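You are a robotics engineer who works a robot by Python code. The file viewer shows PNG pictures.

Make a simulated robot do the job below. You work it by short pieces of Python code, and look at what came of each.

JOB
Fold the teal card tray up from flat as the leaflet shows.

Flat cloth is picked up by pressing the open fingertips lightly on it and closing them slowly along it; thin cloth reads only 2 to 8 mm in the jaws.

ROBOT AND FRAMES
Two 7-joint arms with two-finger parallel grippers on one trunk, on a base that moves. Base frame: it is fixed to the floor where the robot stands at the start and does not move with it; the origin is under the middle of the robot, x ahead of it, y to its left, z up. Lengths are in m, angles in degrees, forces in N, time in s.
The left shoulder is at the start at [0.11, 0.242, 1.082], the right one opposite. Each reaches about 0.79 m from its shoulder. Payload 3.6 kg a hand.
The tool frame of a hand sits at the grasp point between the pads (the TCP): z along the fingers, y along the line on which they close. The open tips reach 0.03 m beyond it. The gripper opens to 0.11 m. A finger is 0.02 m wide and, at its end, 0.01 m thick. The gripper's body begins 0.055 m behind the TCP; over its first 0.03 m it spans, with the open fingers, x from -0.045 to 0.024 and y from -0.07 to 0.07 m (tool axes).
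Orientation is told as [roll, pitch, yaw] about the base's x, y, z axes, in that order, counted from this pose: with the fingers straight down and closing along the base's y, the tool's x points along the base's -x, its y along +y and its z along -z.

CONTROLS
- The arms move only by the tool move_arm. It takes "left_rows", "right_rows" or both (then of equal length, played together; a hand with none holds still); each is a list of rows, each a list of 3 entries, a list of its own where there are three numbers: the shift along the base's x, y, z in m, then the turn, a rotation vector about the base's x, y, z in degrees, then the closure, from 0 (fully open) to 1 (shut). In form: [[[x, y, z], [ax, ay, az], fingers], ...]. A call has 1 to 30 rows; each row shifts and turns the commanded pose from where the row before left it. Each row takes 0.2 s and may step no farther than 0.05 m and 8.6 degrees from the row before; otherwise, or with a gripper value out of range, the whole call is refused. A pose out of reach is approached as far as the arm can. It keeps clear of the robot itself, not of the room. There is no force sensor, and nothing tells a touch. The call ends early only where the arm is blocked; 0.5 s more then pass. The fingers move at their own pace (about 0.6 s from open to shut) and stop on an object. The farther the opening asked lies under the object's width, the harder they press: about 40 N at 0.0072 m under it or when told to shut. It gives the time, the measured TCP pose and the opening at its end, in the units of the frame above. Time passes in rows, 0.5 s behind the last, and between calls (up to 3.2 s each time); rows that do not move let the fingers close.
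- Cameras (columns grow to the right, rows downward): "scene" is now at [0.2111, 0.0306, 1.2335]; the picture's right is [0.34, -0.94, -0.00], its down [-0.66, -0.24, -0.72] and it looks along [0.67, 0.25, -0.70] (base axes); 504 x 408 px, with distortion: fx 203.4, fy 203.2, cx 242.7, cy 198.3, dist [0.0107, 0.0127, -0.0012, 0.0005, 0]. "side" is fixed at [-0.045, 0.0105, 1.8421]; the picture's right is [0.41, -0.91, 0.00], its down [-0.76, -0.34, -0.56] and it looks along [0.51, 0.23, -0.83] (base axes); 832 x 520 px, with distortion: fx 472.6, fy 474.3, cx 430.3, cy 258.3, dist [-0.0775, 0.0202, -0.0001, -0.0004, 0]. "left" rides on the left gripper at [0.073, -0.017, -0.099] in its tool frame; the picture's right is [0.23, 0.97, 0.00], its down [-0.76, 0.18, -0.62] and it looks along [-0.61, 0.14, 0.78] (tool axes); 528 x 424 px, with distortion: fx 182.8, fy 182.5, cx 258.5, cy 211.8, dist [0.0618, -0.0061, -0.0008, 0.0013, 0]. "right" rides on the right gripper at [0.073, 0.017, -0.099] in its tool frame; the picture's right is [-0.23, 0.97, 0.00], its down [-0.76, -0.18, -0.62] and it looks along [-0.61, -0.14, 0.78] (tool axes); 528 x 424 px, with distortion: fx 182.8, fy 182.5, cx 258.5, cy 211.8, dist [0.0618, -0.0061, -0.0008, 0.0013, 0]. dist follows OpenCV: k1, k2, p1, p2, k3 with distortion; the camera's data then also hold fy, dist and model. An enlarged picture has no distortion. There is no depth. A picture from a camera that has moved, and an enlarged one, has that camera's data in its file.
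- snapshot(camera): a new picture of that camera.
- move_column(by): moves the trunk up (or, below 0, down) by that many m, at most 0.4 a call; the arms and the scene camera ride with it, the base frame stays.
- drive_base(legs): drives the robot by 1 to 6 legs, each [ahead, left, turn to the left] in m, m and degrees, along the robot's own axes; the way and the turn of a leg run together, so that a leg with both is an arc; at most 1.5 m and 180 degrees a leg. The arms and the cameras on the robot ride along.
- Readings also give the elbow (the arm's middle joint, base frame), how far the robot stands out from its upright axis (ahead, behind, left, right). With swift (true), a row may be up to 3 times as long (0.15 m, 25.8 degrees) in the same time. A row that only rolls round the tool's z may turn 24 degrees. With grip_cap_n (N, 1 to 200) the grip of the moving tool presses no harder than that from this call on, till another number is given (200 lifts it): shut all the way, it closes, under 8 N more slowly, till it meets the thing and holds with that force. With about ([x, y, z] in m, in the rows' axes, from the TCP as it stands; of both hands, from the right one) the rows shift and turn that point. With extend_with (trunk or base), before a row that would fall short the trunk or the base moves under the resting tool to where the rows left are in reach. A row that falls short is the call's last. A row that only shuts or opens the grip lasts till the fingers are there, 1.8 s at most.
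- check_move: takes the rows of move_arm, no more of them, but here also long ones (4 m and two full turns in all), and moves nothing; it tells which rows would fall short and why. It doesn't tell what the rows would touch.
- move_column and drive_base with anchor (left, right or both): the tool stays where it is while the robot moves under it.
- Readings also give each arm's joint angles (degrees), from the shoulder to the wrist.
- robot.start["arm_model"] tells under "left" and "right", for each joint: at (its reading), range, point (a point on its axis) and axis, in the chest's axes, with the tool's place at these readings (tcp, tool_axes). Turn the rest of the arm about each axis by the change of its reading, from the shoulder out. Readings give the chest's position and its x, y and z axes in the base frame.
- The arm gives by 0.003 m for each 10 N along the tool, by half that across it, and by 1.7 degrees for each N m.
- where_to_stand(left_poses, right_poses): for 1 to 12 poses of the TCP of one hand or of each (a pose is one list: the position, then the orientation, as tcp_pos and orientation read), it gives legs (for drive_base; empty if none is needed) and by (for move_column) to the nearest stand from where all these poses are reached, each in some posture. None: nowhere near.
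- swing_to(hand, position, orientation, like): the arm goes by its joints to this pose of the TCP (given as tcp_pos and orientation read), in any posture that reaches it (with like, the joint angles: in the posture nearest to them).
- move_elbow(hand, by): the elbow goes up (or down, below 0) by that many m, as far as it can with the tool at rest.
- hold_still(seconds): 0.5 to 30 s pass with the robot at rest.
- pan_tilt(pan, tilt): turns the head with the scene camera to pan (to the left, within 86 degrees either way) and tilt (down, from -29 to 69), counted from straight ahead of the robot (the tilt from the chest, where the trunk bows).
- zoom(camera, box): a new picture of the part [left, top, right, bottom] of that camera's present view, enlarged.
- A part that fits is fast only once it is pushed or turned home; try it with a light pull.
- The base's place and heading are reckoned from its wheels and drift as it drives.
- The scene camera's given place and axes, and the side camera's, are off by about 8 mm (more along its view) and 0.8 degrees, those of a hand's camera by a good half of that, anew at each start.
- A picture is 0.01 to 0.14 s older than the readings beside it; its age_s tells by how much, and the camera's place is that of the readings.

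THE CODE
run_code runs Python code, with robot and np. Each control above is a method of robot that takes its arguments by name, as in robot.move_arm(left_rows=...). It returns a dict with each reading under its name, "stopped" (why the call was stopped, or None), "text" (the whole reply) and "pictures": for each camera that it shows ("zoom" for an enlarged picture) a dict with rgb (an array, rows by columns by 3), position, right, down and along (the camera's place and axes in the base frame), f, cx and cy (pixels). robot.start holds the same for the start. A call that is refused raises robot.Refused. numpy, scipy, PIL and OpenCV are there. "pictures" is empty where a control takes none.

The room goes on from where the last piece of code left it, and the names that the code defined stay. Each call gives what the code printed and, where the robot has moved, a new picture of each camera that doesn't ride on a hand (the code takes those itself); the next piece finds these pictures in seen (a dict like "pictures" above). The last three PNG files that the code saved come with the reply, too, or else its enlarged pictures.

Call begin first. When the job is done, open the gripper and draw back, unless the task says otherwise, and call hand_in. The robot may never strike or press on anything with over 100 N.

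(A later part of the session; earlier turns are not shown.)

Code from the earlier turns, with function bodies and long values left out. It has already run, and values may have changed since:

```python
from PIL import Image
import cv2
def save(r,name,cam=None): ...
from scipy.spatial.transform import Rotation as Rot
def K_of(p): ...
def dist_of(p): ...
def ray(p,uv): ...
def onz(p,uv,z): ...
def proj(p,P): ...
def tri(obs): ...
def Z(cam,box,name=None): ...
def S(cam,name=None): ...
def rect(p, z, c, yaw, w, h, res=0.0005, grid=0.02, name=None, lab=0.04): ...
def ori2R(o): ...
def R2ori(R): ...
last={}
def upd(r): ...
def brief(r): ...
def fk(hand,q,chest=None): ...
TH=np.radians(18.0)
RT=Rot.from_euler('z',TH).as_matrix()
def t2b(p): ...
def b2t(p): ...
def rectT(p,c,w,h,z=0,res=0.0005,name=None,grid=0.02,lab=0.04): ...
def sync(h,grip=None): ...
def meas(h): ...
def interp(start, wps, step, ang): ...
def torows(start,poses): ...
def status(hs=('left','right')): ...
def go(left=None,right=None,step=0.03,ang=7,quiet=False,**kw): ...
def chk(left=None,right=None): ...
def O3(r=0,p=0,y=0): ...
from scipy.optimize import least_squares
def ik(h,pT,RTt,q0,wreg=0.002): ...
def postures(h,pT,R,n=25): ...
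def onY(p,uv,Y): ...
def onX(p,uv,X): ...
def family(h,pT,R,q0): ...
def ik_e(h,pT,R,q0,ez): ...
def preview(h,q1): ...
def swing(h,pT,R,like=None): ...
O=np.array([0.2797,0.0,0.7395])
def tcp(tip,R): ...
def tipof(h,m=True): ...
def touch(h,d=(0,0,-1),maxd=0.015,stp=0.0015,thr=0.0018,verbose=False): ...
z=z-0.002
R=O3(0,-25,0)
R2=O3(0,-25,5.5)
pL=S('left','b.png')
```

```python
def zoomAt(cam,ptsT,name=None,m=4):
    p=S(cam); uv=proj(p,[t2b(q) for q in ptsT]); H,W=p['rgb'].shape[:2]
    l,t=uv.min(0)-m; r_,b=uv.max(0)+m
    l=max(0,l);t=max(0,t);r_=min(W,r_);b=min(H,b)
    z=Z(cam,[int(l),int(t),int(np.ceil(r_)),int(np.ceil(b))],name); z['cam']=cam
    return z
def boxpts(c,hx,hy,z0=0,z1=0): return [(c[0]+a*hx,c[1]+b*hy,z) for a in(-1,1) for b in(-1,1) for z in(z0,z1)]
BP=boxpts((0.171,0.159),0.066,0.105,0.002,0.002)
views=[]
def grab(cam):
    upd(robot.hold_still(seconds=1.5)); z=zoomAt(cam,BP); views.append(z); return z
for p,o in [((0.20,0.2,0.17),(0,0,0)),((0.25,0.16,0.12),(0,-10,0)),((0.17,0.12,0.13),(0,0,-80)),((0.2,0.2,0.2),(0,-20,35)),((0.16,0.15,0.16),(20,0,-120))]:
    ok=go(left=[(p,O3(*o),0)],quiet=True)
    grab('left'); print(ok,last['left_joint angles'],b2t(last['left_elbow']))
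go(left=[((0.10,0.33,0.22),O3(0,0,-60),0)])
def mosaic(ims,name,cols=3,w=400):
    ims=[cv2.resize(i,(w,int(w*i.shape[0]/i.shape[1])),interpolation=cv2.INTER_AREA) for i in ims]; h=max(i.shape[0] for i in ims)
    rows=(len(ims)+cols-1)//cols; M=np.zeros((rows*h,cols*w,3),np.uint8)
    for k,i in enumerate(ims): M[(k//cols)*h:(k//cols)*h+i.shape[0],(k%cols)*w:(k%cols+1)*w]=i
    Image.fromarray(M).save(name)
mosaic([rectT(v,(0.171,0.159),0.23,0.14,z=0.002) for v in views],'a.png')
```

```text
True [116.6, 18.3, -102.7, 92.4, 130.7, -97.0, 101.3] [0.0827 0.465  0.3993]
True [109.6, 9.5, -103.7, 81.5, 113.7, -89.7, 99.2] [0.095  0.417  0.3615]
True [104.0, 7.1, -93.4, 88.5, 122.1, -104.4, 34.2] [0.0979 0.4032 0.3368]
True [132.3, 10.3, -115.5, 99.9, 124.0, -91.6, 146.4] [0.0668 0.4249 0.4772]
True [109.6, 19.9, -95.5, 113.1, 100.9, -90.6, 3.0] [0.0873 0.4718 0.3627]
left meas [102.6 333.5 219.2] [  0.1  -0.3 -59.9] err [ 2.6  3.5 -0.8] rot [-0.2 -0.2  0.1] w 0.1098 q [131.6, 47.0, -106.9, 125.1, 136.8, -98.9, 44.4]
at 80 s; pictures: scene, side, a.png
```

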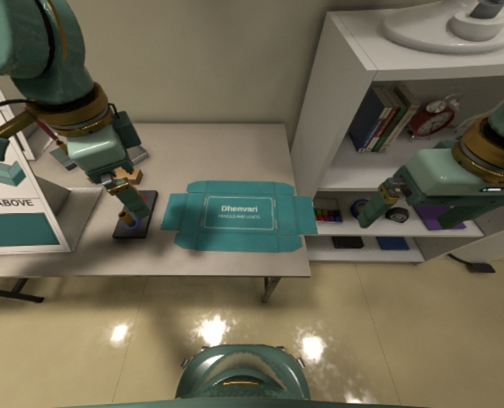

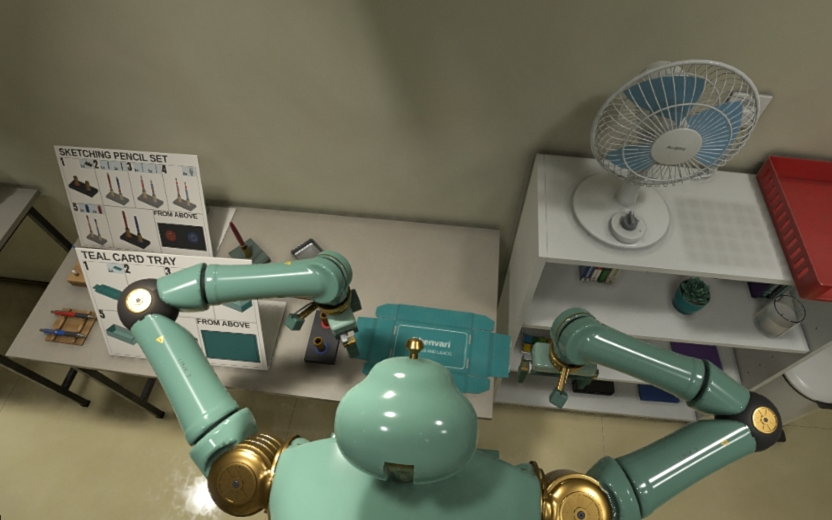

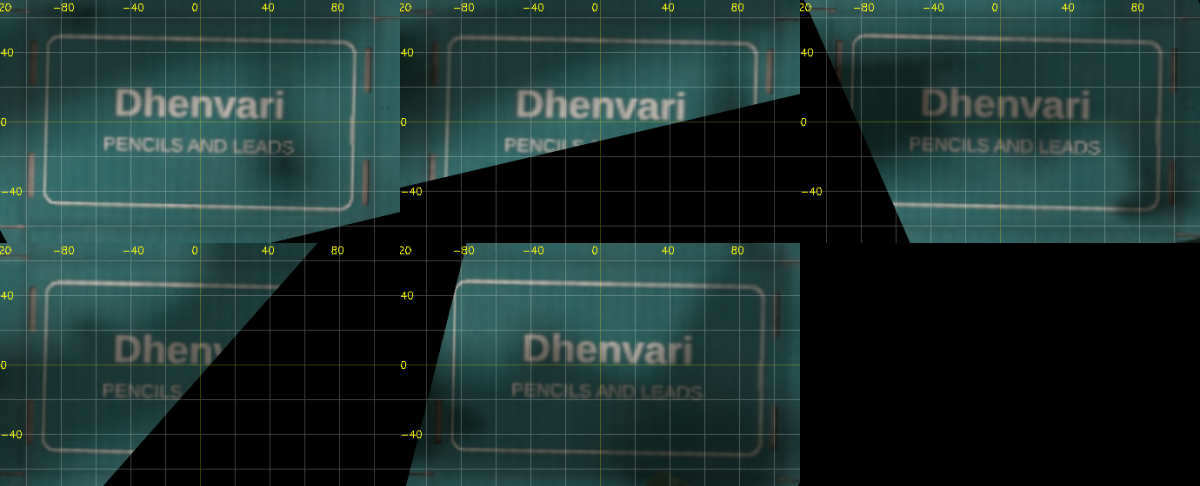

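```python
CAMO={'left':np.array([0.073,-0.017,-0.099]),'right':np.array([0.073,0.017,-0.099])}
def lookpose(h,target,R,dist):
    d=np.array([-0.28,0.065*(1 if h=='left' else -1),0.96]);d/=np.linalg.norm(d)
    return np.array(target)-dist*(R@d)-R@CAMO[h]
C=(0.171,0.159,0.002)
grab('scene');grab('side')
for o,d in [((0,0,0),0.24),((0,-15,0),0.2),((0,0,80),0.23),((0,-10,-30),0.26),((-15,0,120),0.24)]:
    R=O3(*o);p=lookpose('right',C,R,d);print(p)
    ok=go(right=[(p,R,0)],quiet=True)
    grab('right'); print(ok,last['right_joint angles'],b2t(last['right_elbow']))
go(right=[((0.04,-0.06,0.2),O3(0,0,45),0)])
for o,d in [((0,-15,0),0.2),((0,0,-80),0.23),((0,-10,30),0.26)]:
    R=O3(*o);p=lookpose('left',C,R,d);print(p)
    ok=go(left=[(p,R,0)],quiet=True)
    grab('left'); print(ok,last['left_joint angles'],b2t(last['left_elbow']))
go(left=[((0.10,0.33,0.22),O3(0,0,-60),0)])
mosaic([rectT(v,(0.171,0.159),0.23,0.14,z=0.002) for v in views[5:]],'a.png')
```

```text
[0.1769 0.1576 0.1329]
True [104.6, 10.8, -93.4, 90.6, 123.4, -105.3, 113.5] [ 0.0979 -0.1177  0.3387]
[0.1636 0.155  0.0959]
True [101.0, 12.4, -97.6, 104.1, 100.9, -101.1, 125.8] [ 0.0967 -0.1318  0.3168]
[0.1746 0.1672 0.1233]
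True [96.9, 9.0, -85.4, 89.3, 119.9, -114.3, 37.8] [ 0.0973 -0.1137  0.3009]
[0.1487 0.1717 0.1499]
True [117.4, 5.0, -104.8, 97.9, 121.7, -96.2, 151.3] [ 0.0927 -0.0916  0.405 ]
[0.1399 0.1479 0.1288]
True [95.7, 18.8, -86.2, 112.8, 102.6, -106.3, 7.4] [ 0.0875 -0.164   0.294 ]
right meas [ 40.  -59.6 200.3] [-0.2  0.  45.1] err [-0.   0.4  0.3] rot [-0.1 -0.1  0.1] w 0.1101 q [121.9, 57.9, -96.8, 140.3, 135.8, -107.0, 71.1]
[0.1636 0.163  0.0959]
True [119.2, 10.1, -117.1, 106.1, 102.9, -75.9, 119.2] [0.0859 0.4222 0.4073]
[0.1746 0.1508 0.1233]
True [110.7, 11.1, -102.7, 92.0, 123.4, -93.6, 27.8] [0.092  0.4242 0.3687]
[0.1487 0.1463 0.1499]
True [133.7, 1.4, -121.7, 101.2, 127.5, -73.5, 139.0] [0.0653 0.3756 0.4812]
left meas [101.1 329.4 219.5] [  0.6   0.  -59.7] err [ 1.1 -0.6 -0.5] rot [ 0.3 -0.5  0.3] w 0.1098 q [131.6, 46.4, -107.0, 125.2, 136.5, -98.7, 45.0]
at 125 s; pictures: scene, side, a.png
```

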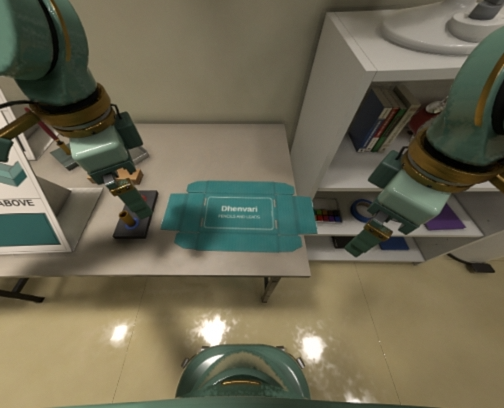

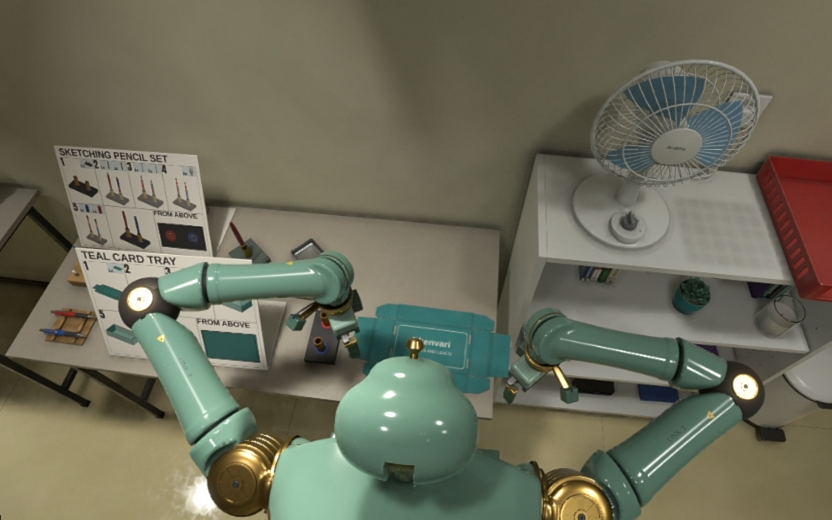

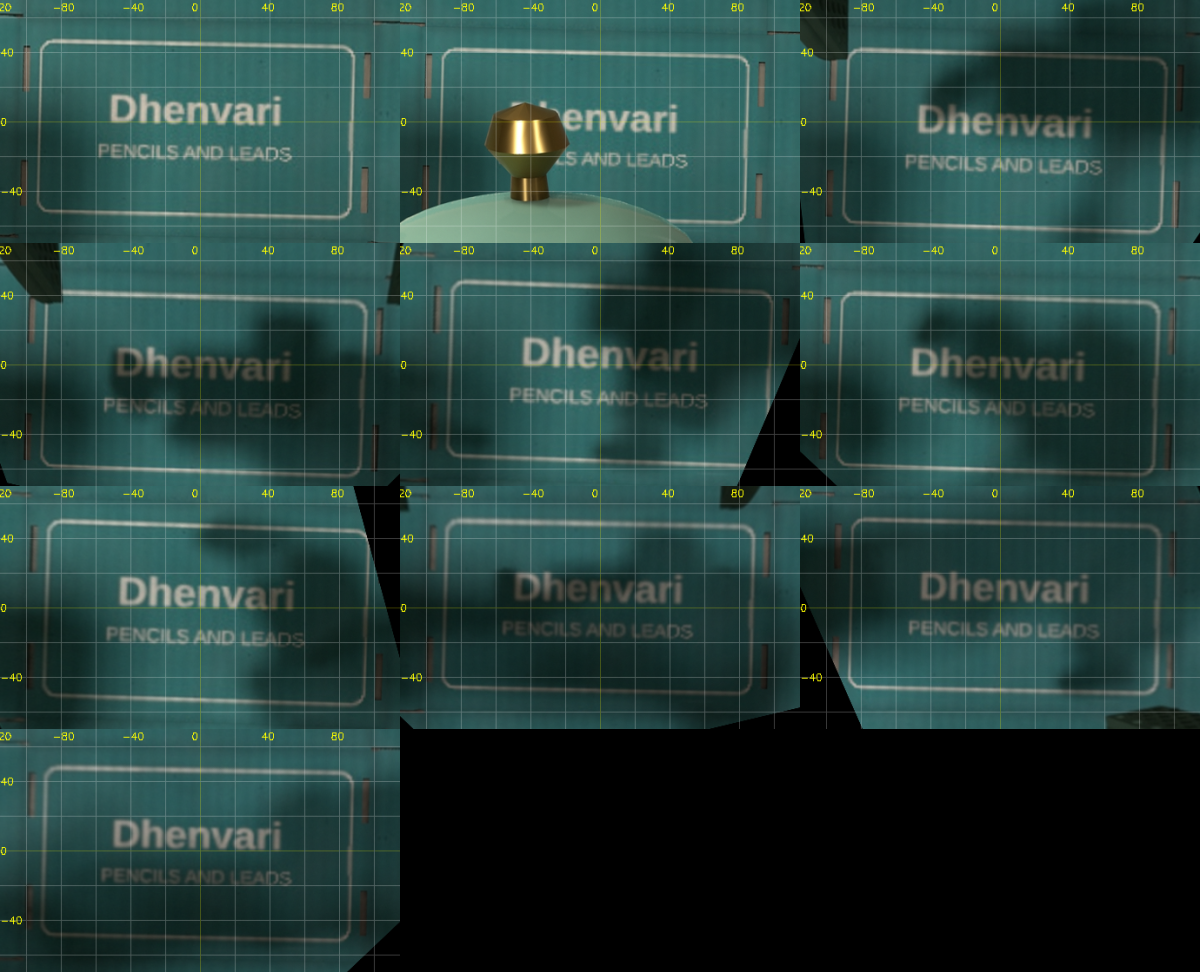

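```python
RES=0.0005;CW,CH=0.23,0.14
def feat(im):
    f=im.astype(np.float32); g=(f[...,0]+2)/(f[...,1]+2)
    valid=(im.sum(2)>12)
    return cv2.GaussianBlur(g,(0,0),1.2),valid
def px2T(px,c=(0.171,0.159)):
    W=int(CW/RES);H=int(CH/RES); px=np.array(px,float).reshape(-1,2)
    return np.stack([c[0]-(px[:,1]-H/2)*RES,c[1]-(px[:,0]-W/2)*RES,np.full(len(px),0.002)],1)
ims=[rectT(v,(0.171,0.159),CW,CH,z=0.002,grid=None) for v in views]
ref,_=feat(ims[5])
# patch centres in ref: four frame corners + text bits
print(ref.shape)
cen=[(50,50),(405,55),(47,242),(398,247),(145,128),(305,130),(225,130),(135,176),(315,178)]
obs=[]
for k,im in enumerate(ims):
    f,valid=feat(im);o=[]
    for j,(x,y) in enumerate(cen):
        hw=22;T=ref[y-hw:y+hw+1,x-hw:x+hw+1];sr=30
        fp=cv2.copyMakeBorder(f,60,60,60,60,cv2.BORDER_REPLICATE);vp=cv2.copyMakeBorder(valid.astype(np.uint8),60,60,60,60,cv2.BORDER_CONSTANT,value=1)
        Wd=fp[y+60-hw-sr:y+60+hw+sr+1,x+60-hw-sr:x+60+hw+sr+1]
        c=cv2.matchTemplate(Wd,T,cv2.TM_CCOEFF_NORMED); _,mx,_,(a,b)=cv2.minMaxLoc(c)
        if mx<0.75 or not(0<a<2*sr and 0<b<2*sr): continue
        da=(c[b,a-1]-c[b,a+1])/(2*(c[b,a-1]-2*c[b,a]+c[b,a+1]));db=(c[b-1,a]-c[b+1,a])/(2*(c[b-1,a]-2*c[b,a]+c[b+1,a]))
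        X,Y=x+a-sr+da,y+b-sr+db
        if vp[int(Y)+60-15:int(Y)+60+15,int(X)+60-15:int(X)+60+15].min()==0: continue
        uv=proj(views[k],t2b(px2T((X,Y))[0]))[0]
        obs.append((k,j,uv));o.append(j)
    print(k,views[k]['cam'],o)
def corr(p,d):
    q=dict(p); M=np.stack([p['right'],p['down'],p['along']],1)
    q['position']=np.array(p['position'])+M@d[:3]; M2=M@Rot.from_rotvec(d[3:]).as_matrix()
    q['right'],q['down'],q['along']=M2[:,0],M2[:,1],M2[:,2]; return q
cams=['left','right','scene','side']
P0=px2T(cen)[:,:2]
def resid(x,full=False):
    D={c:x[6*i:6*i+6] for i,c in enumerate(cams)}; P=x[24:24+2*len(cen)].reshape(-1,2); out=[]
    vs=[corr(v,D[v['cam']]) for v in views]
    for k,j,uv in obs:
        out+=list((b2t(onz(vs[k],uv,O[2]+0.002)[0])[:2]-P[j])/0.0006)
    if full: return np.array(out).reshape(-1,2)*0.6
    for c in cams:
        s=0.55 if c in('left','right') else 1
        out+=list(D[c][:3]/(0.006*s))+list(D[c][3:]/(np.radians(0.6)*s))
    return np.array(out)
sol=least_squares(resid,np.r_[np.zeros(24),P0.ravel()],x_scale=0.001,loss='soft_l1')
CAL={c:sol.x[6*i:6*i+6] for i,c in enumerate(cams)}
for c in cams: print(c,CAL[c][:3]*1000,np.degrees(CAL[c][3:]))
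e=resid(sol.x,True);print('rms mm',e.std(0))
for k in range(len(views)):
    ee=np.array([e[i] for i,o in enumerate(obs) if o[0]==k]); print(k,views[k]['cam'],ee.mean(0),ee.std(0))
```

```text
(280, 460)
0 left [0, 1, 2, 3, 4, 5, 6, 7, 8]
1 left [0, 1, 4, 5, 6]
2 left [0, 1, 3, 4, 5, 6, 7, 8]
3 left [0, 2, 4, 6, 7]
4 left [1, 2, 3, 4, 5, 6, 7, 8]
5 scene [0, 1, 2, 3, 4, 5, 6, 7, 8]
6 side [0, 1, 3, 5, 6, 8]
7 right [0, 1, 2, 3, 4, 5, 6, 7, 8]
8 right [0, 1, 2, 3, 4, 5, 6, 7, 8]
9 right [0, 1, 2, 4, 5, 6, 7, 8]
10 right [0, 1, 2, 3, 4, 5, 6, 7, 8]
11 right [0, 2, 3, 4, 5, 6, 7, 8]
12 left [0, 1, 2, 3, 4, 5, 6, 7, 8]
13 left [0, 1, 3, 4, 5, 6, 7, 8]
14 left [0, 1, 2, 3, 4, 5, 6, 7, 8]
left [-1.5495 -4.9118 -2.374 ] [-0.5773 -0.175   0.4985]
right [ 1.0508  1.2611 13.5174] [ 0.1649  0.3606 -0.0339]
scene [ 1.9843 -0.054  12.3074] [-0.0391  0.1665  0.3417]
side [ 0.7114 -0.7591  0.7324] [0.1392 0.2434 0.1441]
rms mm [1.1766 1.031 ]
0 left [ 0.3451 -0.3498] [0.1578 0.066 ]
1 left [-0.3046 -0.9801] [0.2454 0.2296]
2 left [ 0.5689 -0.0321] [0.2296 0.2194]
3 left [-0.0696  1.2141] [0.1258 2.8153]
4 left [1.4699 0.2526] [0.261  0.2913]
5 scene [-0.0038  0.002 ] [0.0963 0.0527]
6 side [-0.0018  0.001 ] [0.0491 0.0587]
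7 right [-0.9583 -0.5631] [0.25   0.3225]
8 right [-0.1948 -0.1427] [0.1123 0.0998]
9 right [-1.3286  1.9293] [0.162  0.1215]
10 right [-0.7998  0.0309] [0.1805 0.1834]
11 right [-3.2993  2.101 ] [0.1206 0.1034]
12 left [ 0.4849 -0.1884] [0.2905 0.2865]
13 left [1.615  0.7331] [0.2054 0.2304]
14 left [ 0.515  -0.4432] [0.16   0.1477]
at 125 s; pictures: none, as the robot has not moved
```

```python
def C_(p,cam=None): 
    return corr(p,CAL[cam or p['cam']])
def drawfingers(h,p,col,img=None,sc=1):
    P,R=meas(h); w=last[h+'_grip_width']/2
    img=np.ascontiguousarray(p['rgb']).copy() if img is None else img
    for s in(-1,1):
        c=[(x,s*(w+y),z) for z in(0.03,0.005) for x,y in((-0.01,0),(0.01,0),(0.01,0.01),(-0.01,0.01))]
        uv=proj(p,[t2b(P+R@np.array(q)) for q in c])
        for a,b in[(0,1),(1,2),(2,3),(3,0),(0,4),(1,5),(2,6),(3,7)]:
            cv2.line(img,tuple(np.round(uv[a]*16).astype(int)),tuple(np.round(uv[b]*16).astype(int)),col,1,cv2.LINE_AA,4)
    return img
upd(robot.hold_still(seconds=1))
out=[]
for h in('left','right'):
    for s in(-1,1):
        P,R=meas(h)
        z=zoomAt(h,[P+R@np.array([a*0.016,s*0.06+b*0.016,c]) for a in(-1,1) for b in(-1,1) for c in(0.0,0.035)])
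        img=np.clip(z['rgb'].astype(float)*1.8,0,255).astype(np.uint8)
        drawfingers(h,z,(255,0,0),img);drawfingers(h,C_(z),(255,255,0),img);out.append(img)
mosaic(out,'a.png',cols=2,w=528)
```

```text
at 126 s; pictures: scene, side, a.png
```

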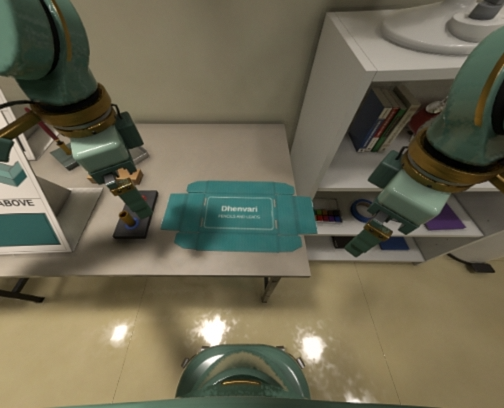

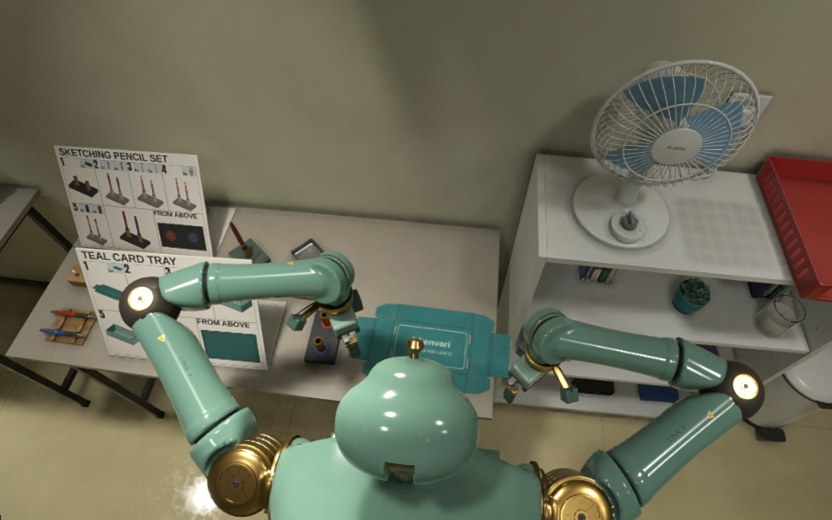

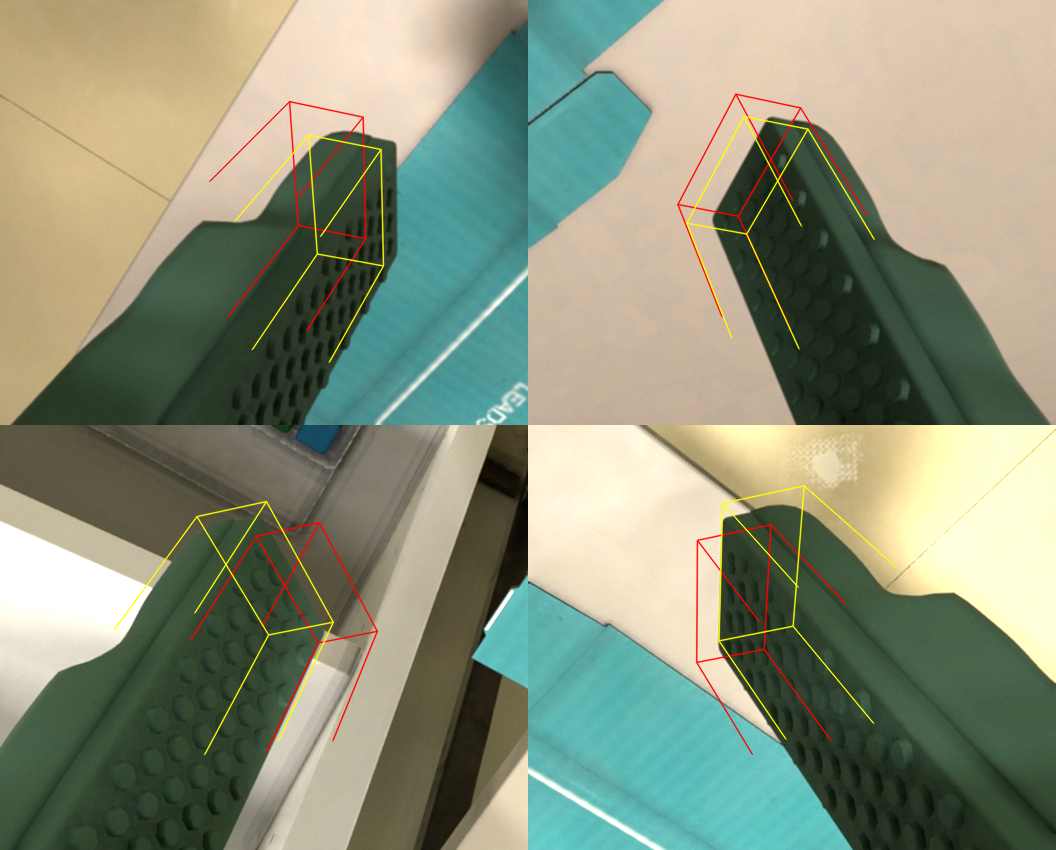

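```python
fobs=[]
pix={('left',-1):[(396,141),(396,259)],('left',1):[(242,117),(184,219)],('right',-1):[(262,82),(324,206)],('right',1):[(194,93),(190,223)]}
for h in('left','right'):
    for s in(-1,1):
        P,R=meas(h)
        z=zoomAt(h,[P+R@np.array([a*0.016,s*0.06+b*0.016,c]) for a in(-1,1) for b in(-1,1) for c in(0.0,0.035)])
        for x,uv in zip((0.0098,-0.0098),pix[(h,s)]):
            fobs.append((z,uv,t2b(P+R@np.array([x,s*0.055,0.0298]))))
e=resid(sol.x,True)
obs=[o for i,o in enumerate(obs) if not(o[0]==3 and abs(e[i,1])>3)]
def resid2(x,full=False):
    D={c:x[6*i:6*i+6] for i,c in enumerate(cams)}; n=24+2*len(cen); P=x[24:n].reshape(-1,2); out=[]
    off=x[n:n+2*len(views)].reshape(-1,2)
    vs=[corr(v,D[v['cam']]) for v in views]
    for k,j,uv in obs:
        out+=list((b2t(onz(vs[k],uv,O[2]+0.002)[0])[:2]+off[k]-P[j])/0.0003)
    fo=[]
    for z,uv,X in fobs:
        q=corr(z,D[z['cam']]); fo+=list(np.cross(ray(q,uv)[0],X-q['position'])/0.0005)
    if full: return np.array(out).reshape(-1,2)*0.3,np.array(fo).reshape(-1,3)*0.5,off*1000
    out+=fo+list(off.ravel()/0.0008)
    for c in cams:
        s=0.7 if c in('left','right') else 1
        out+=list(D[c][:3]/(np.array([0.006,0.006,0.012])*s))+list(D[c][3:]/(np.radians(0.6)*s))
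    return np.array(out)
sol2=least_squares(resid2,np.r_[sol.x,np.zeros(2*len(views))],x_scale=0.001)
CAL={c:sol2.x[6*i:6*i+6] for i,c in enumerate(cams)}
for c in cams: print(c,CAL[c][:3]*1000,np.degrees(CAL[c][3:]))
a,b,c=resid2(sol2.x,True);print(a.std(0));print(b);print(c)
z=zoomAt('scene',boxpts((0.171,0.159),0.115,0.21))
_=rectT(C_(z),(0.171,0.159),0.44,0.25,z=0.002,res=0.0004,grid=0.01,lab=0.02,name='a.png')
```

```text
left [-4.1246 -3.561  -0.7255] [-0.195   0.0111  0.5393]
right [ 1.5985  0.3414 13.2059] [ 0.1599  0.2127 -0.1219]
scene [ 3.8564 -0.2035 14.3673] [-0.0999  0.0216  0.3982]
side [ 1.8415 -0.5433  4.8175] [0.098  0.2181 0.172 ]
[0.1532 0.1253]
[[-1.0132 -0.0075 -0.2078]
 [-0.7738  0.0501 -0.2849]
 [-0.683   0.7969 -0.4605]
 [-0.8413  0.2153 -0.7653]
 [ 0.5309  0.1078  0.407 ]
 [ 0.2462  1.0821  0.5063]
 [-0.6299  0.0973  0.1004]
 [-0.1724 -0.0383 -0.0263]]
[[-1.2196  1.2816]
 [-1.1947  2.1403]
 [ 0.6393  0.4731]
 [-1.5194  0.4551]
 [-0.2798 -1.1893]
 [ 0.0401 -0.0682]
 [ 0.0235 -0.0303]
 [ 1.6401 -0.0341]
 [ 0.9706 -0.5761]
 [ 1.2905 -1.4995]
 [ 1.3937 -1.1085]
 [ 2.5579 -1.7745]
 [-1.8427  1.3132]
 [-0.4214 -0.4206]
 [-2.078   1.0378]]
at 126 s; pictures: a.png
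```

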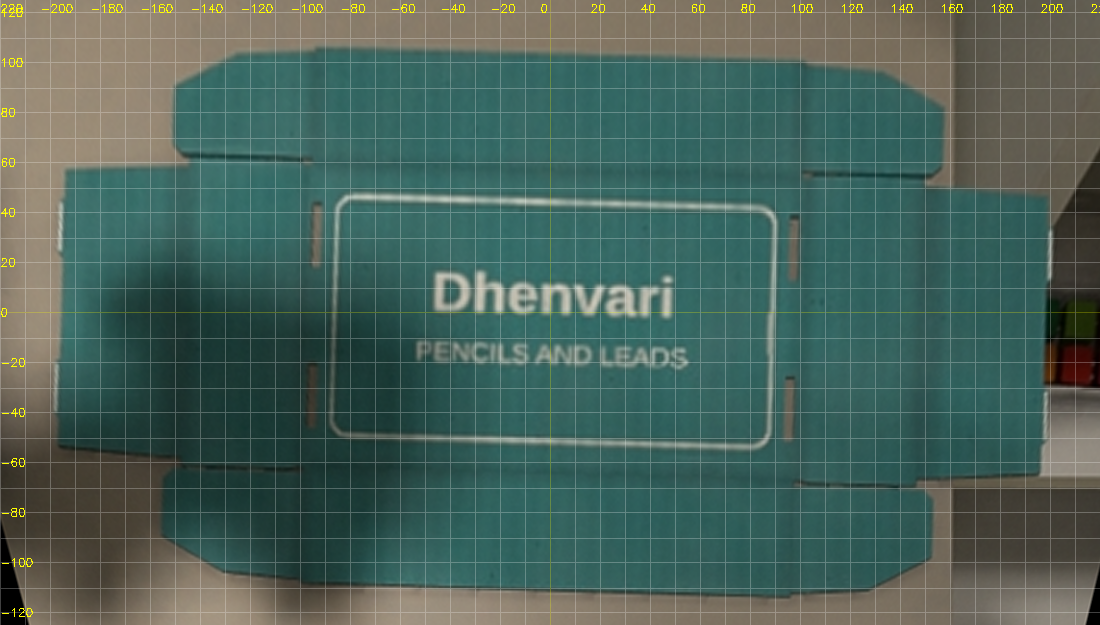

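```python
TR=dict(c=np.array([0.1675,0.158]),a=-1.6)   # tray pose: centre, yaw (deg). tray coords: v along ahead (X), w along left (Y)
def tr2t(p,TRp=None):
    T=TRp or TR; a=np.radians(T['a']); p=np.array(p,float)
    return np.array([T['c'][0]+p[0]*np.cos(a)-p[1]*np.sin(a),T['c'][1]+p[0]*np.sin(a)+p[1]*np.cos(a),p[2]])
def rectTR(p,c,w,h,z=0.002,res=0.0005,name=None,grid=0.01,lab=0.02,TRp=None):
    T=TRp or TR
    cb=t2b(tr2t([c[0],c[1],z],T)); return rect(p,cb[2],cb[:2],np.degrees(TH)+T['a'],w,h,res=res,name=name,grid=grid,lab=lab)
zfull=C_(z)
TEMPL=rectTR(zfull,(0,0),0.21,0.12,grid=None)
z1=C_(zoomAt('scene',[tr2t((a,b,0)) for a in(-0.11,0.01) for b in(-0.085,-0.205)]))
im=rectTR(z1,(-0.05,-0.14),0.13,0.13,res=0.00015,grid=0.01,lab=0.01)
Image.fromarray(np.clip(im*1.5,0,255).astype(np.uint8)).save('a.png')
im=rectTR(zfull,(0,0),0.42,0.23,res=0.0004,grid=0.01,lab=0.02,name='b.png')
```

```text
at 126 s; pictures: a.png, b.png
```

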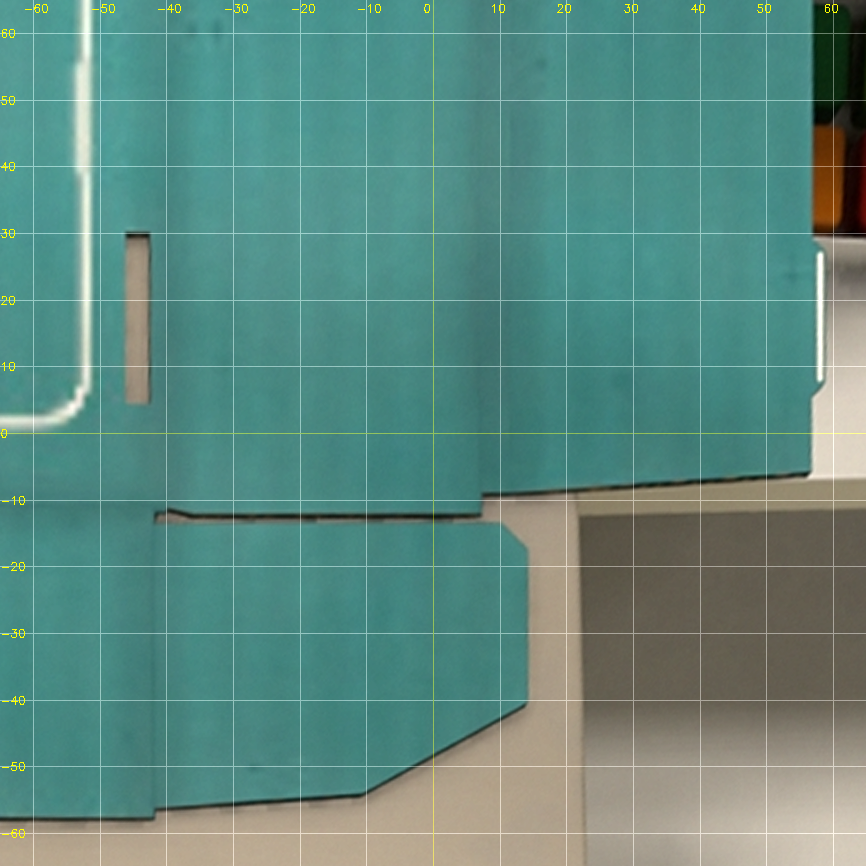

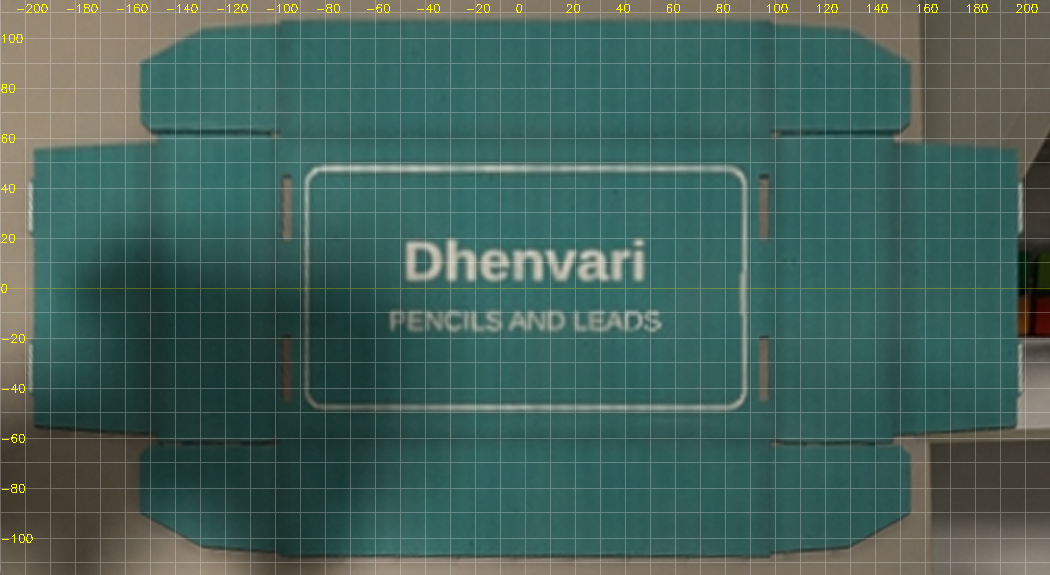

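```python
def ridge(im):
    f=im.astype(np.float32); g=(f[...,0]+2)/(f[...,1]+2); g=np.clip(g,0,1.05)
    d=cv2.GaussianBlur(g,(0,0),1.2)-cv2.GaussianBlur(g,(0,0),5)
    return np.clip(d,-0.1,0.25)
TPL=ridge(TEMPL)[14:-14,24:-24]   # centred crop: +-53 x +-93 mm
def locate(p,guess=None,sr=0.03,ar=10,z=0.002,quiet=False):
    G=dict(guess or TR); G={'c':np.array(G['c'],float),'a':G['a']}
    for sr_,angs in((sr,np.arange(-ar,ar+0.1,1.5)),(0.004,np.arange(-1.2,1.21,0.2))):
        best=None;n=int(sr_/0.0005)
        for da in angs:
            T={'c':G['c'],'a':G['a']+da}
            im=ridge(rectTR(p,(0,0),(TPL.shape[1]+2*n+0.01)*0.0005,(TPL.shape[0]+2*n+0.01)*0.0005,z=z,grid=None,TRp=T))
            c=cv2.matchTemplate(im,TPL,cv2.TM_CCORR); _,mx,_,(a,b)=cv2.minMaxLoc(c)
            if best is None or mx>best[0]: best=(mx,T,a,b,c)
        mx,T,a,b,c=best;da=db=0
        if 0<a<2*n and 0<b<2*n:
            da=(c[b,a-1]-c[b,a+1])/(2*(c[b,a-1]-2*c[b,a]+c[b,a+1]));db=(c[b-1,a]-c[b+1,a])/(2*(c[b-1,a]-2*c[b,a]+c[b+1,a]))
        G={'c':tr2t((-(b+db-n)*0.0005,-(a+da-n)*0.0005,0),T)[:2],'a':T['a']}
    if not quiet: print('tray',np.round(G['c']*1000,1),round(G['a'],2),'score',round(mx/float((TPL*TPL).sum()),2))
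    return G
G0=locate(zfull)
sideT=C_(S('side'),'side'); SIDE_T={k:(b2t(sideT[k]) if k=='position' else np.array(sideT[k])@RT) for k in('position','right','down','along')}
def C_(p,cam=None):
    cam=cam or p['cam']
    if cam=='side':
        q=dict(p); q['position']=t2b(SIDE_T['position'])
        for k in('right','down','along'): q[k]=RT@SIDE_T[k]
        return q
    return corr(p,CAL[cam])
r=upd(robot.drive_base(legs=[[-0.10,0,0]])); print(r['robot x, y, heading'])
upd(robot.pan_tilt(pan=0,tilt=52)); upd(robot.hold_still(seconds=2))
z=C_(zoomAt('scene',boxpts((0.171,0.159),0.115,0.21)))
G1=locate(z)
z2=C_(zoomAt('side',boxpts((0.171,0.159),0.115,0.21)))
G2=locate(z2)
_=rectT(C_(S('scene'),'scene'),(0.1,0.15),0.5,0.3,z=0,res=0.0005,grid=0.01,lab=0.02,name='a.png')
```

```text
tray [167.5 158. ] -1.7 score 1.0
[-0.1645, 0.0075, 18.5]
tray [167.3 157.9] -1.7 score 0.96
tray [167.4 157.8] -1.7 score 1.1
at 130 s; pictures: scene, side, a.png
```

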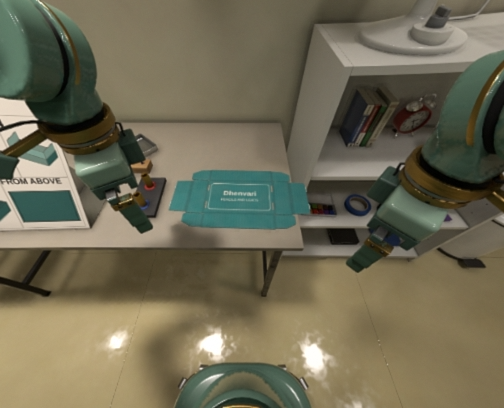

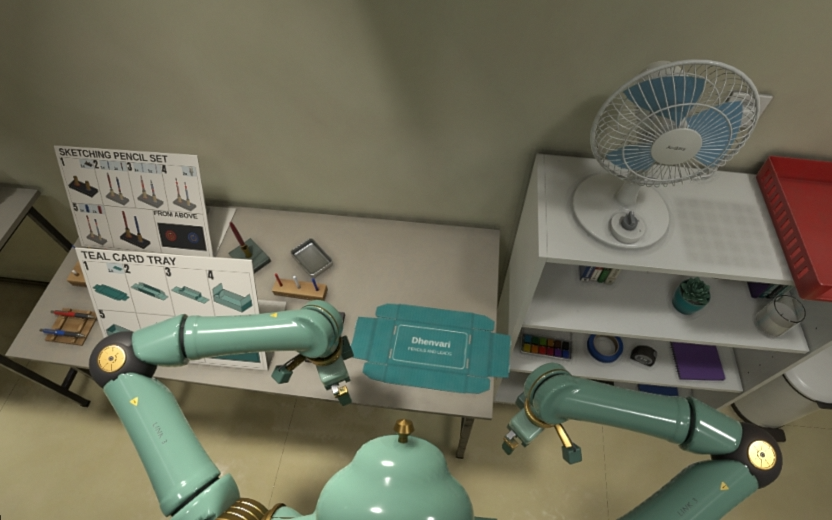

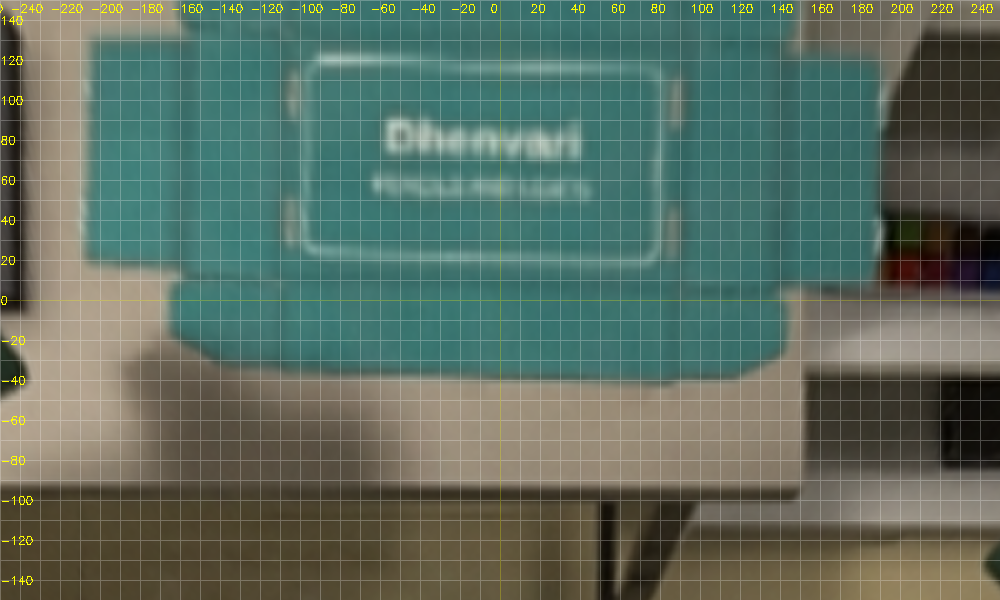

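```python
sync('left');sync('right')
def look(cam='scene',name=None,upd_=True,sr=0.03,ar=10,guess=None):
    global TR
    G=guess or TR
    z=C_(zoomAt(cam,[tr2t((a,b,c),G) for a in(-0.075-sr*0.5,0.075+sr*0.5) for b in(-0.12-sr*0.5,0.12+sr*0.5) for c in(0,0.05)],name))
    G=locate(z,G,sr,ar)
    if upd_: TR=G
    return z
TR=G1
R=O3(0,0,0)
go(left=[(tcp((0.15,0.2,0.10),R),R,0),(tcp((0.205,0.158,0.03),R),R,0),(tcp((0.205,0.158,0.008),R),R,0)])
touch('left',stp=0.001,verbose=True)
z=tipof('left',False)[2]-0.001
R=O3(0,0,2)
go(left=[(tcp((0.205,0.158,z),O3()),None,0),(tcp((0.105,0.158,z),R),R,0)],step=0.005)
zz=look('scene','a.png',guess={'c':np.array([0.09,0.158]),'a':0})
```

```text
left meas [206.  156.6  38.1] [0.1 0.4 0.1] err [ 1.  -1.4  0.1] rot [0.1 0.4 0.1] w 0.1098 q [101.0, -6.0, -113.9, 41.5, 130.6, -85.8, 70.3]
1.0 0.1 [205.8 157.5   7.6]
2.0 -1.1 [205.4 157.    5.4]
3.0 -0.2 [205.2 159.4   5.3]
4.0 0.3 [205.6 157.    4.8]
5.0 -0.2 [205.2 158.3   3.3]
6.0 0.4 [205.5 157.1   2.9]
7.0 1.2 [205.5 157.1   2.7]
8.0 2.1 [205.5 157.1   2.6]
touch left tip [205.5 157.1   2.6] press mm 2.1
left meas [106.  158.8  32.7] [-0.1 -0.2  2. ] err [1.  0.8 3.7] rot [-0.1 -0.2 -0. ] w 0.1097 q [110.2, 4.6, -120.8, 81.4, 120.9, -71.8, 93.9]
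tray [109.9 157.6] -1.2 score 0.8
at 143 s; pictures: scene, side, a.png
```

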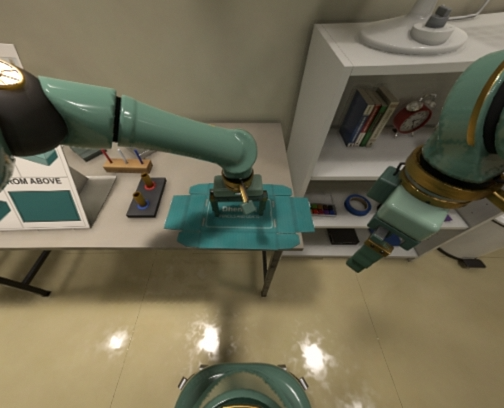

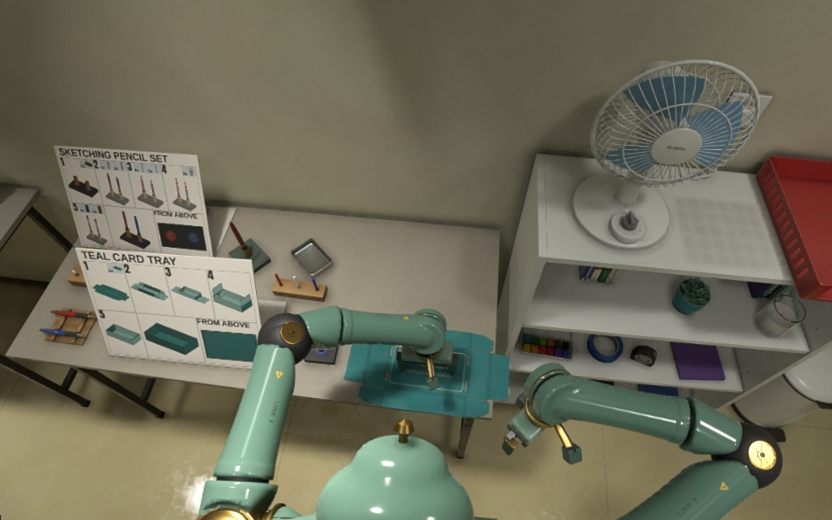

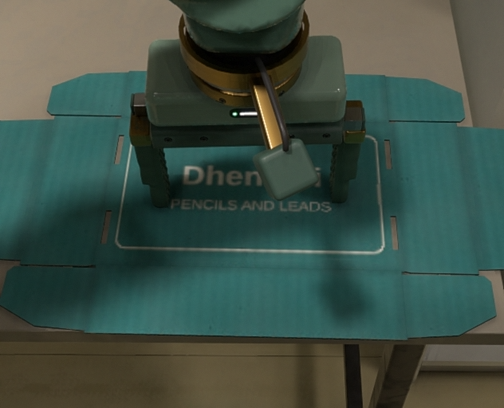

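```python
z=0.0005
R=O3(0,0,4)
go(left=[(tcp((0.052,0.158,z),R),R,0)],step=0.005)
zz=look('scene','a.png',guess={'c':np.array([0.078,0.158]),'a':0})
```

```text
left meas [ 49.8 159.4  32.4] [-0.1 -0.1  4.3] err [-2.2  1.4  1.9] rot [-0.1 -0.1  0.3] w 0.1098 q [114.6, 5.3, -124.3, 95.4, 116.2, -66.0, 106.3]
tray [ 83.  157.4] -1.0 score 0.56
at 145 s; pictures: scene, side, a.png
```

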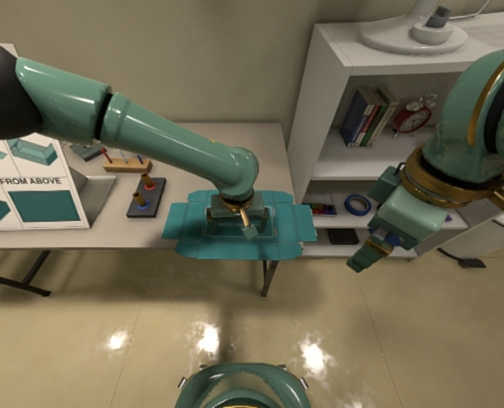

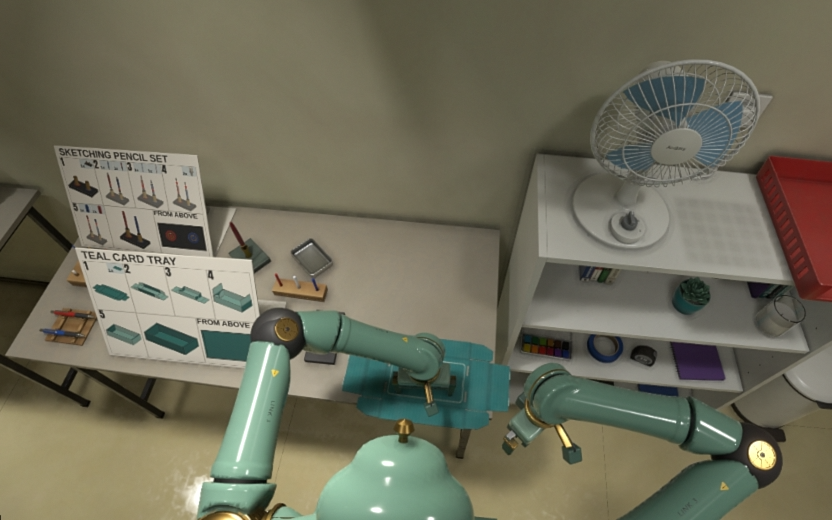

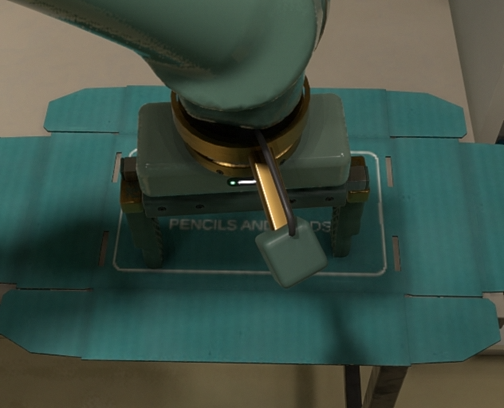

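```python
HV=0.0607;HH=0.0467;EU=0.0983;EH=0.1005;ZT=0.0015
ANG=dict(s={-1:0,1:0},e={(a,b):0 for a in(-1,1) for b in(-1,1)},w={-1:0,1:0},i={-1:(0,0),1:(0,0)})
def side_pt(sv,r,u,th):   # sv=-1 near(-v), r from hinge, u along
    t=np.radians(th); return np.array([sv*(HV+r*np.cos(t)),u,ZT+r*np.sin(t)])
def ear_pt(sv,su,r,l,th,ph):
    t=np.radians(th);f=np.radians(ph); n=np.array([-sv*np.sin(t),0,np.cos(t)])
    return side_pt(sv,r,su*EU,th)+l*(np.cos(f)*np.array([0,su,0])+np.sin(f)*n)
def end_pt(su,s,v,w,i):
    # s from the end hinge along wall, strip, inner wall
    p=np.array([v,su*EH,ZT]);a=0
    for L,da in((0.047,w),(0.0045,i[0]),(1,i[1])):
        a+=np.radians(da); d=min(s,L); p=p+d*np.array([0,su*np.cos(a),np.sin(a)]); s-=d
    return p
def polys(A):
    P=[[(-HV,-EH,ZT),(-HV,EH,ZT),(HV,EH,ZT),(HV,-EH,ZT)]]
    for sv in(-1,1):
        th=A['s'][sv]; P.append([side_pt(sv,r,u,th) for r,u in((0,-EU),(0,EU),(HH,EU),(HH,-EU))])
        for su in(-1,1):
            P.append([ear_pt(sv,su,r,l,th,A['e'][(sv,su)]) for r,l in((0.0023,0),(0.0023,0.052),(0.0063,0.056),(0.0298,0.056),(0.0433,0.0312),(0.0453,0))])
    for su in(-1,1):
        w,i=A['w'][su],A['i'][su]
        P.append([end_pt(su,s,v,w,i) for s,v in((0,-0.062),(0,0.062),(0.047,0.062),(0.047,-0.062))])
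        P.append([end_pt(su,s,v,w,i) for s,v in((0.0515,-0.0585),(0.0515,0.0585),(0.0965,0.0555),(0.0965,-0.0555))])
    return P
def overlay(p,A=None,name=None,T=None,gain=1.4,col=(255,255,0),img=None):
    img=np.clip(p['rgb']*gain,0,255).astype(np.uint8).copy() if img is None else img
    for poly in polys(A or ANG):
        uv=proj(p,[t2b(tr2t(q,T)) for q in poly])
        if np.abs(uv).max()>5000: continue
        cv2.polylines(img,[np.round(uv*16).astype(np.int32)],True,col,1,cv2.LINE_AA,4)
    if name: Image.fromarray(img).save(name)
    return img
Rh=O3(0,15,0)
go(left=[(tcp((0.052,0.158,0.02),O3()),O3(),0),(tcp((0.125,0.158,0.02),Rh),Rh,0),(tcp((0.125,0.158,0.009),Rh),Rh,0)])
touch('left',stp=0.001)
z=tipof('left',False)[2]
Rh2=O3(0,15,2)
go(left=[(tcp((0.107,0.158,z),Rh2),Rh2,0)],step=0.004)
zz=look('scene',guess={'c':np.array([0.075,0.158]),'a':0}); overlay(zz,name='a.png');
```

```text
left meas [131.5 158.4  38.2] [-0.  15.2 -0.2] err [-1.3  0.4  0.2] rot [ 0.   0.2 -0.2] w 0.1098 q [101.6, -1.0, -113.4, 54.0, 142.7, -94.6, 77.9]
touch left tip [124.6 159.6   4.4] press mm 2.1
left meas [116.2 158.5  34.2] [-0.  14.9  1.9] err [1.4 0.2 3.2] rot [ 0.  -0.1 -0.1] w 0.1097 q [102.4, 1.2, -114.1, 60.9, 140.3, -90.6, 82.3]
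tray [ 69.2 155.2] 0.3 score 1.08
at 152 s; pictures: scene, side, a.png
```

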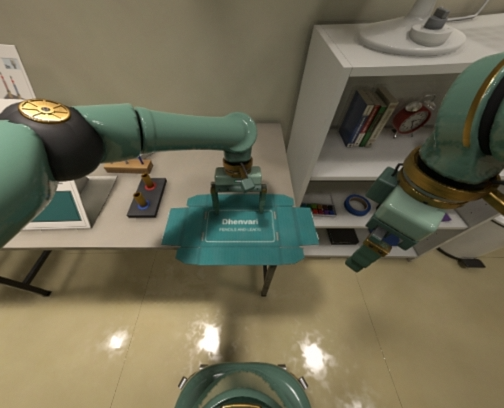

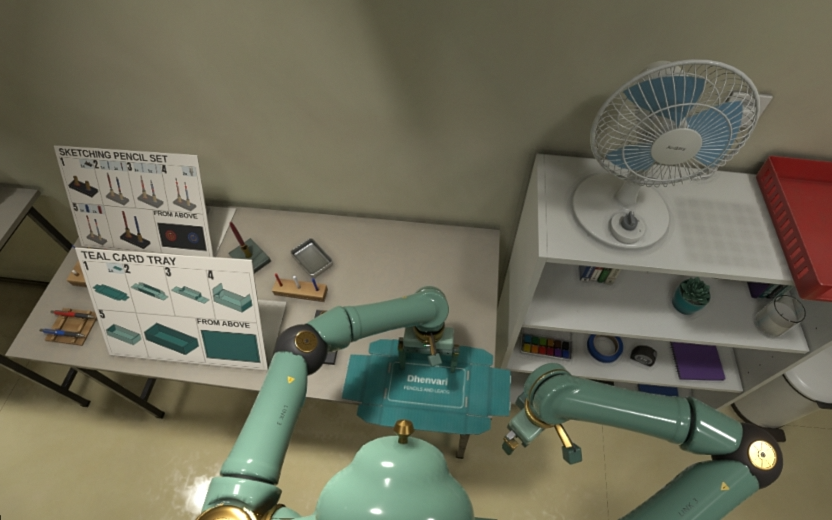

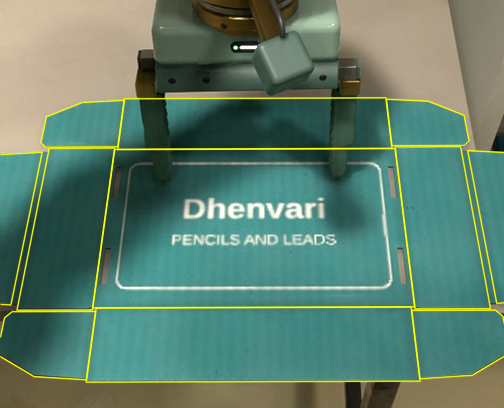

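```python
def Rz(a): return Rot.from_euler('z',a,degrees=True).as_matrix()
def side_push(th,r=0.035,sv=-1,u=0.0):
    # near wall, pusher pitched -45; returns tcp, R
    Rp=Rz(TR['a'])@O3(0,-45,0); t=np.radians(th)
    if th<45:
        pc=side_pt(-1,HH,u,th)+0.0117*np.array([0.707,0,-0.707])
    else: pc=side_pt(-1,r,u,th)
    pc=pc+0.001*np.array([-np.sin(t),0,-np.cos(t)])
    tip=tr2t(pc)+0.01*Rp[:,0]
    return tcp(tip,Rp),Rp
p0,Rp=side_push(0)
pre=[((-0.07,0.0,0.10),O3(0,-30,10),0),(p0+[-0.045,-0.02,0.0],Rp,0),(p0+[-0.03,0,-0.012],Rp,0),(p0+[0,0,-0.012],Rp,0)]
arc=[(side_push(t)[0],Rp,0) for t in range(0,136,15)]
chk(right=pre+arc)
for w in pre+arc[::3]:
    q,e=ik('right',w[0],w[1],np.array(last['right_joint angles']));print(np.round(w[0]*1000),np.round(q),round(e,4))
```

```text
right hand would fall short: row 1, 2, 3, 4, 5, 6, 7, 8, 9, 10, 11 (row 1: joint 4 at its end (1 is at the shoulder); short by 0.099 m and 39.0 degrees; another posture of the arm reaches the last pose; with extend_with the robot looks for a place from which the rows are in reach)
[-0.  0.  0. ... -0.  0.  0.] [  49.   32.  -58.  144.  105. -164.  142.] 0.4717
[-103.  134.    6.] [  20.   13.  -78.  128.   11. -131.  113.] 0.0
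[-88. 154.  -6.] [  36.   11.  -89.  122.   29. -140.  134.] 0.0001
[-58. 154.  -6.] [  36.   11.  -83.  120.   26. -133.  126.] 0.0001
[-58. 154.   6.] [  33.   10.  -80.  122.   24. -134.  122.] 0.0
[-45. 155.  40.] [  28.    6.  -71.  125.   22. -136.  111.] 0.0
[-21. 155.  51.] [  42.    9.  -77.  124.   41. -144.  128.] 0.0
[  4. 155.  41.] [  53.   11.  -82.  120.   47. -138.  133.] 0.0
at 152 s; pictures: scene, side
```

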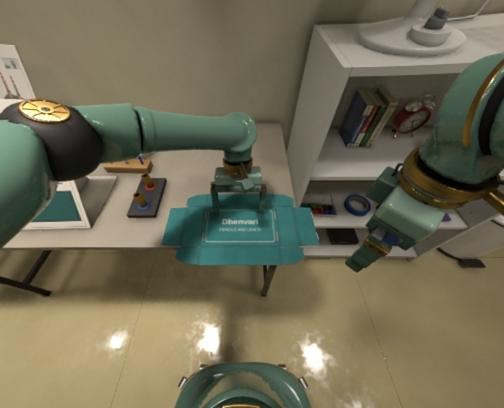

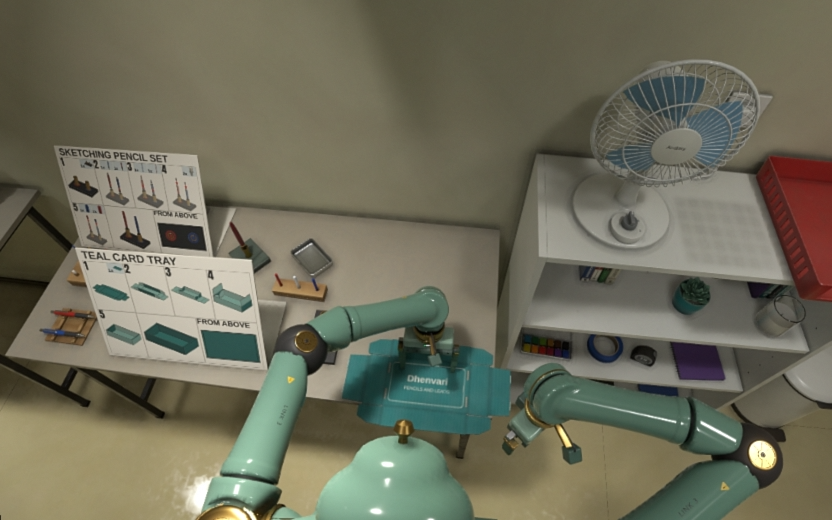

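```python
pre=[((-0.075,0.03,0.06),O3(0,-5,10),0),((-0.09,0.11,0.02),O3(0,-25,0),0),(p0+[-0.035,0,-0.012],Rp,0),(p0+[0,0,-0.012],Rp,0)]
chk(right=pre+arc)
```

```text
right hand would fall short: row 2, 3, 4, 5, 6, 7, 8, 9, 10, 11, 12, 13 (row 2: the arm would meet the robot's body; short by 0.018 m and 4.0 degrees; another posture of the arm reaches the last pose; with extend_with the robot looks for a place from which the rows are in reach)
at 152 s; pictures: scene, side
```

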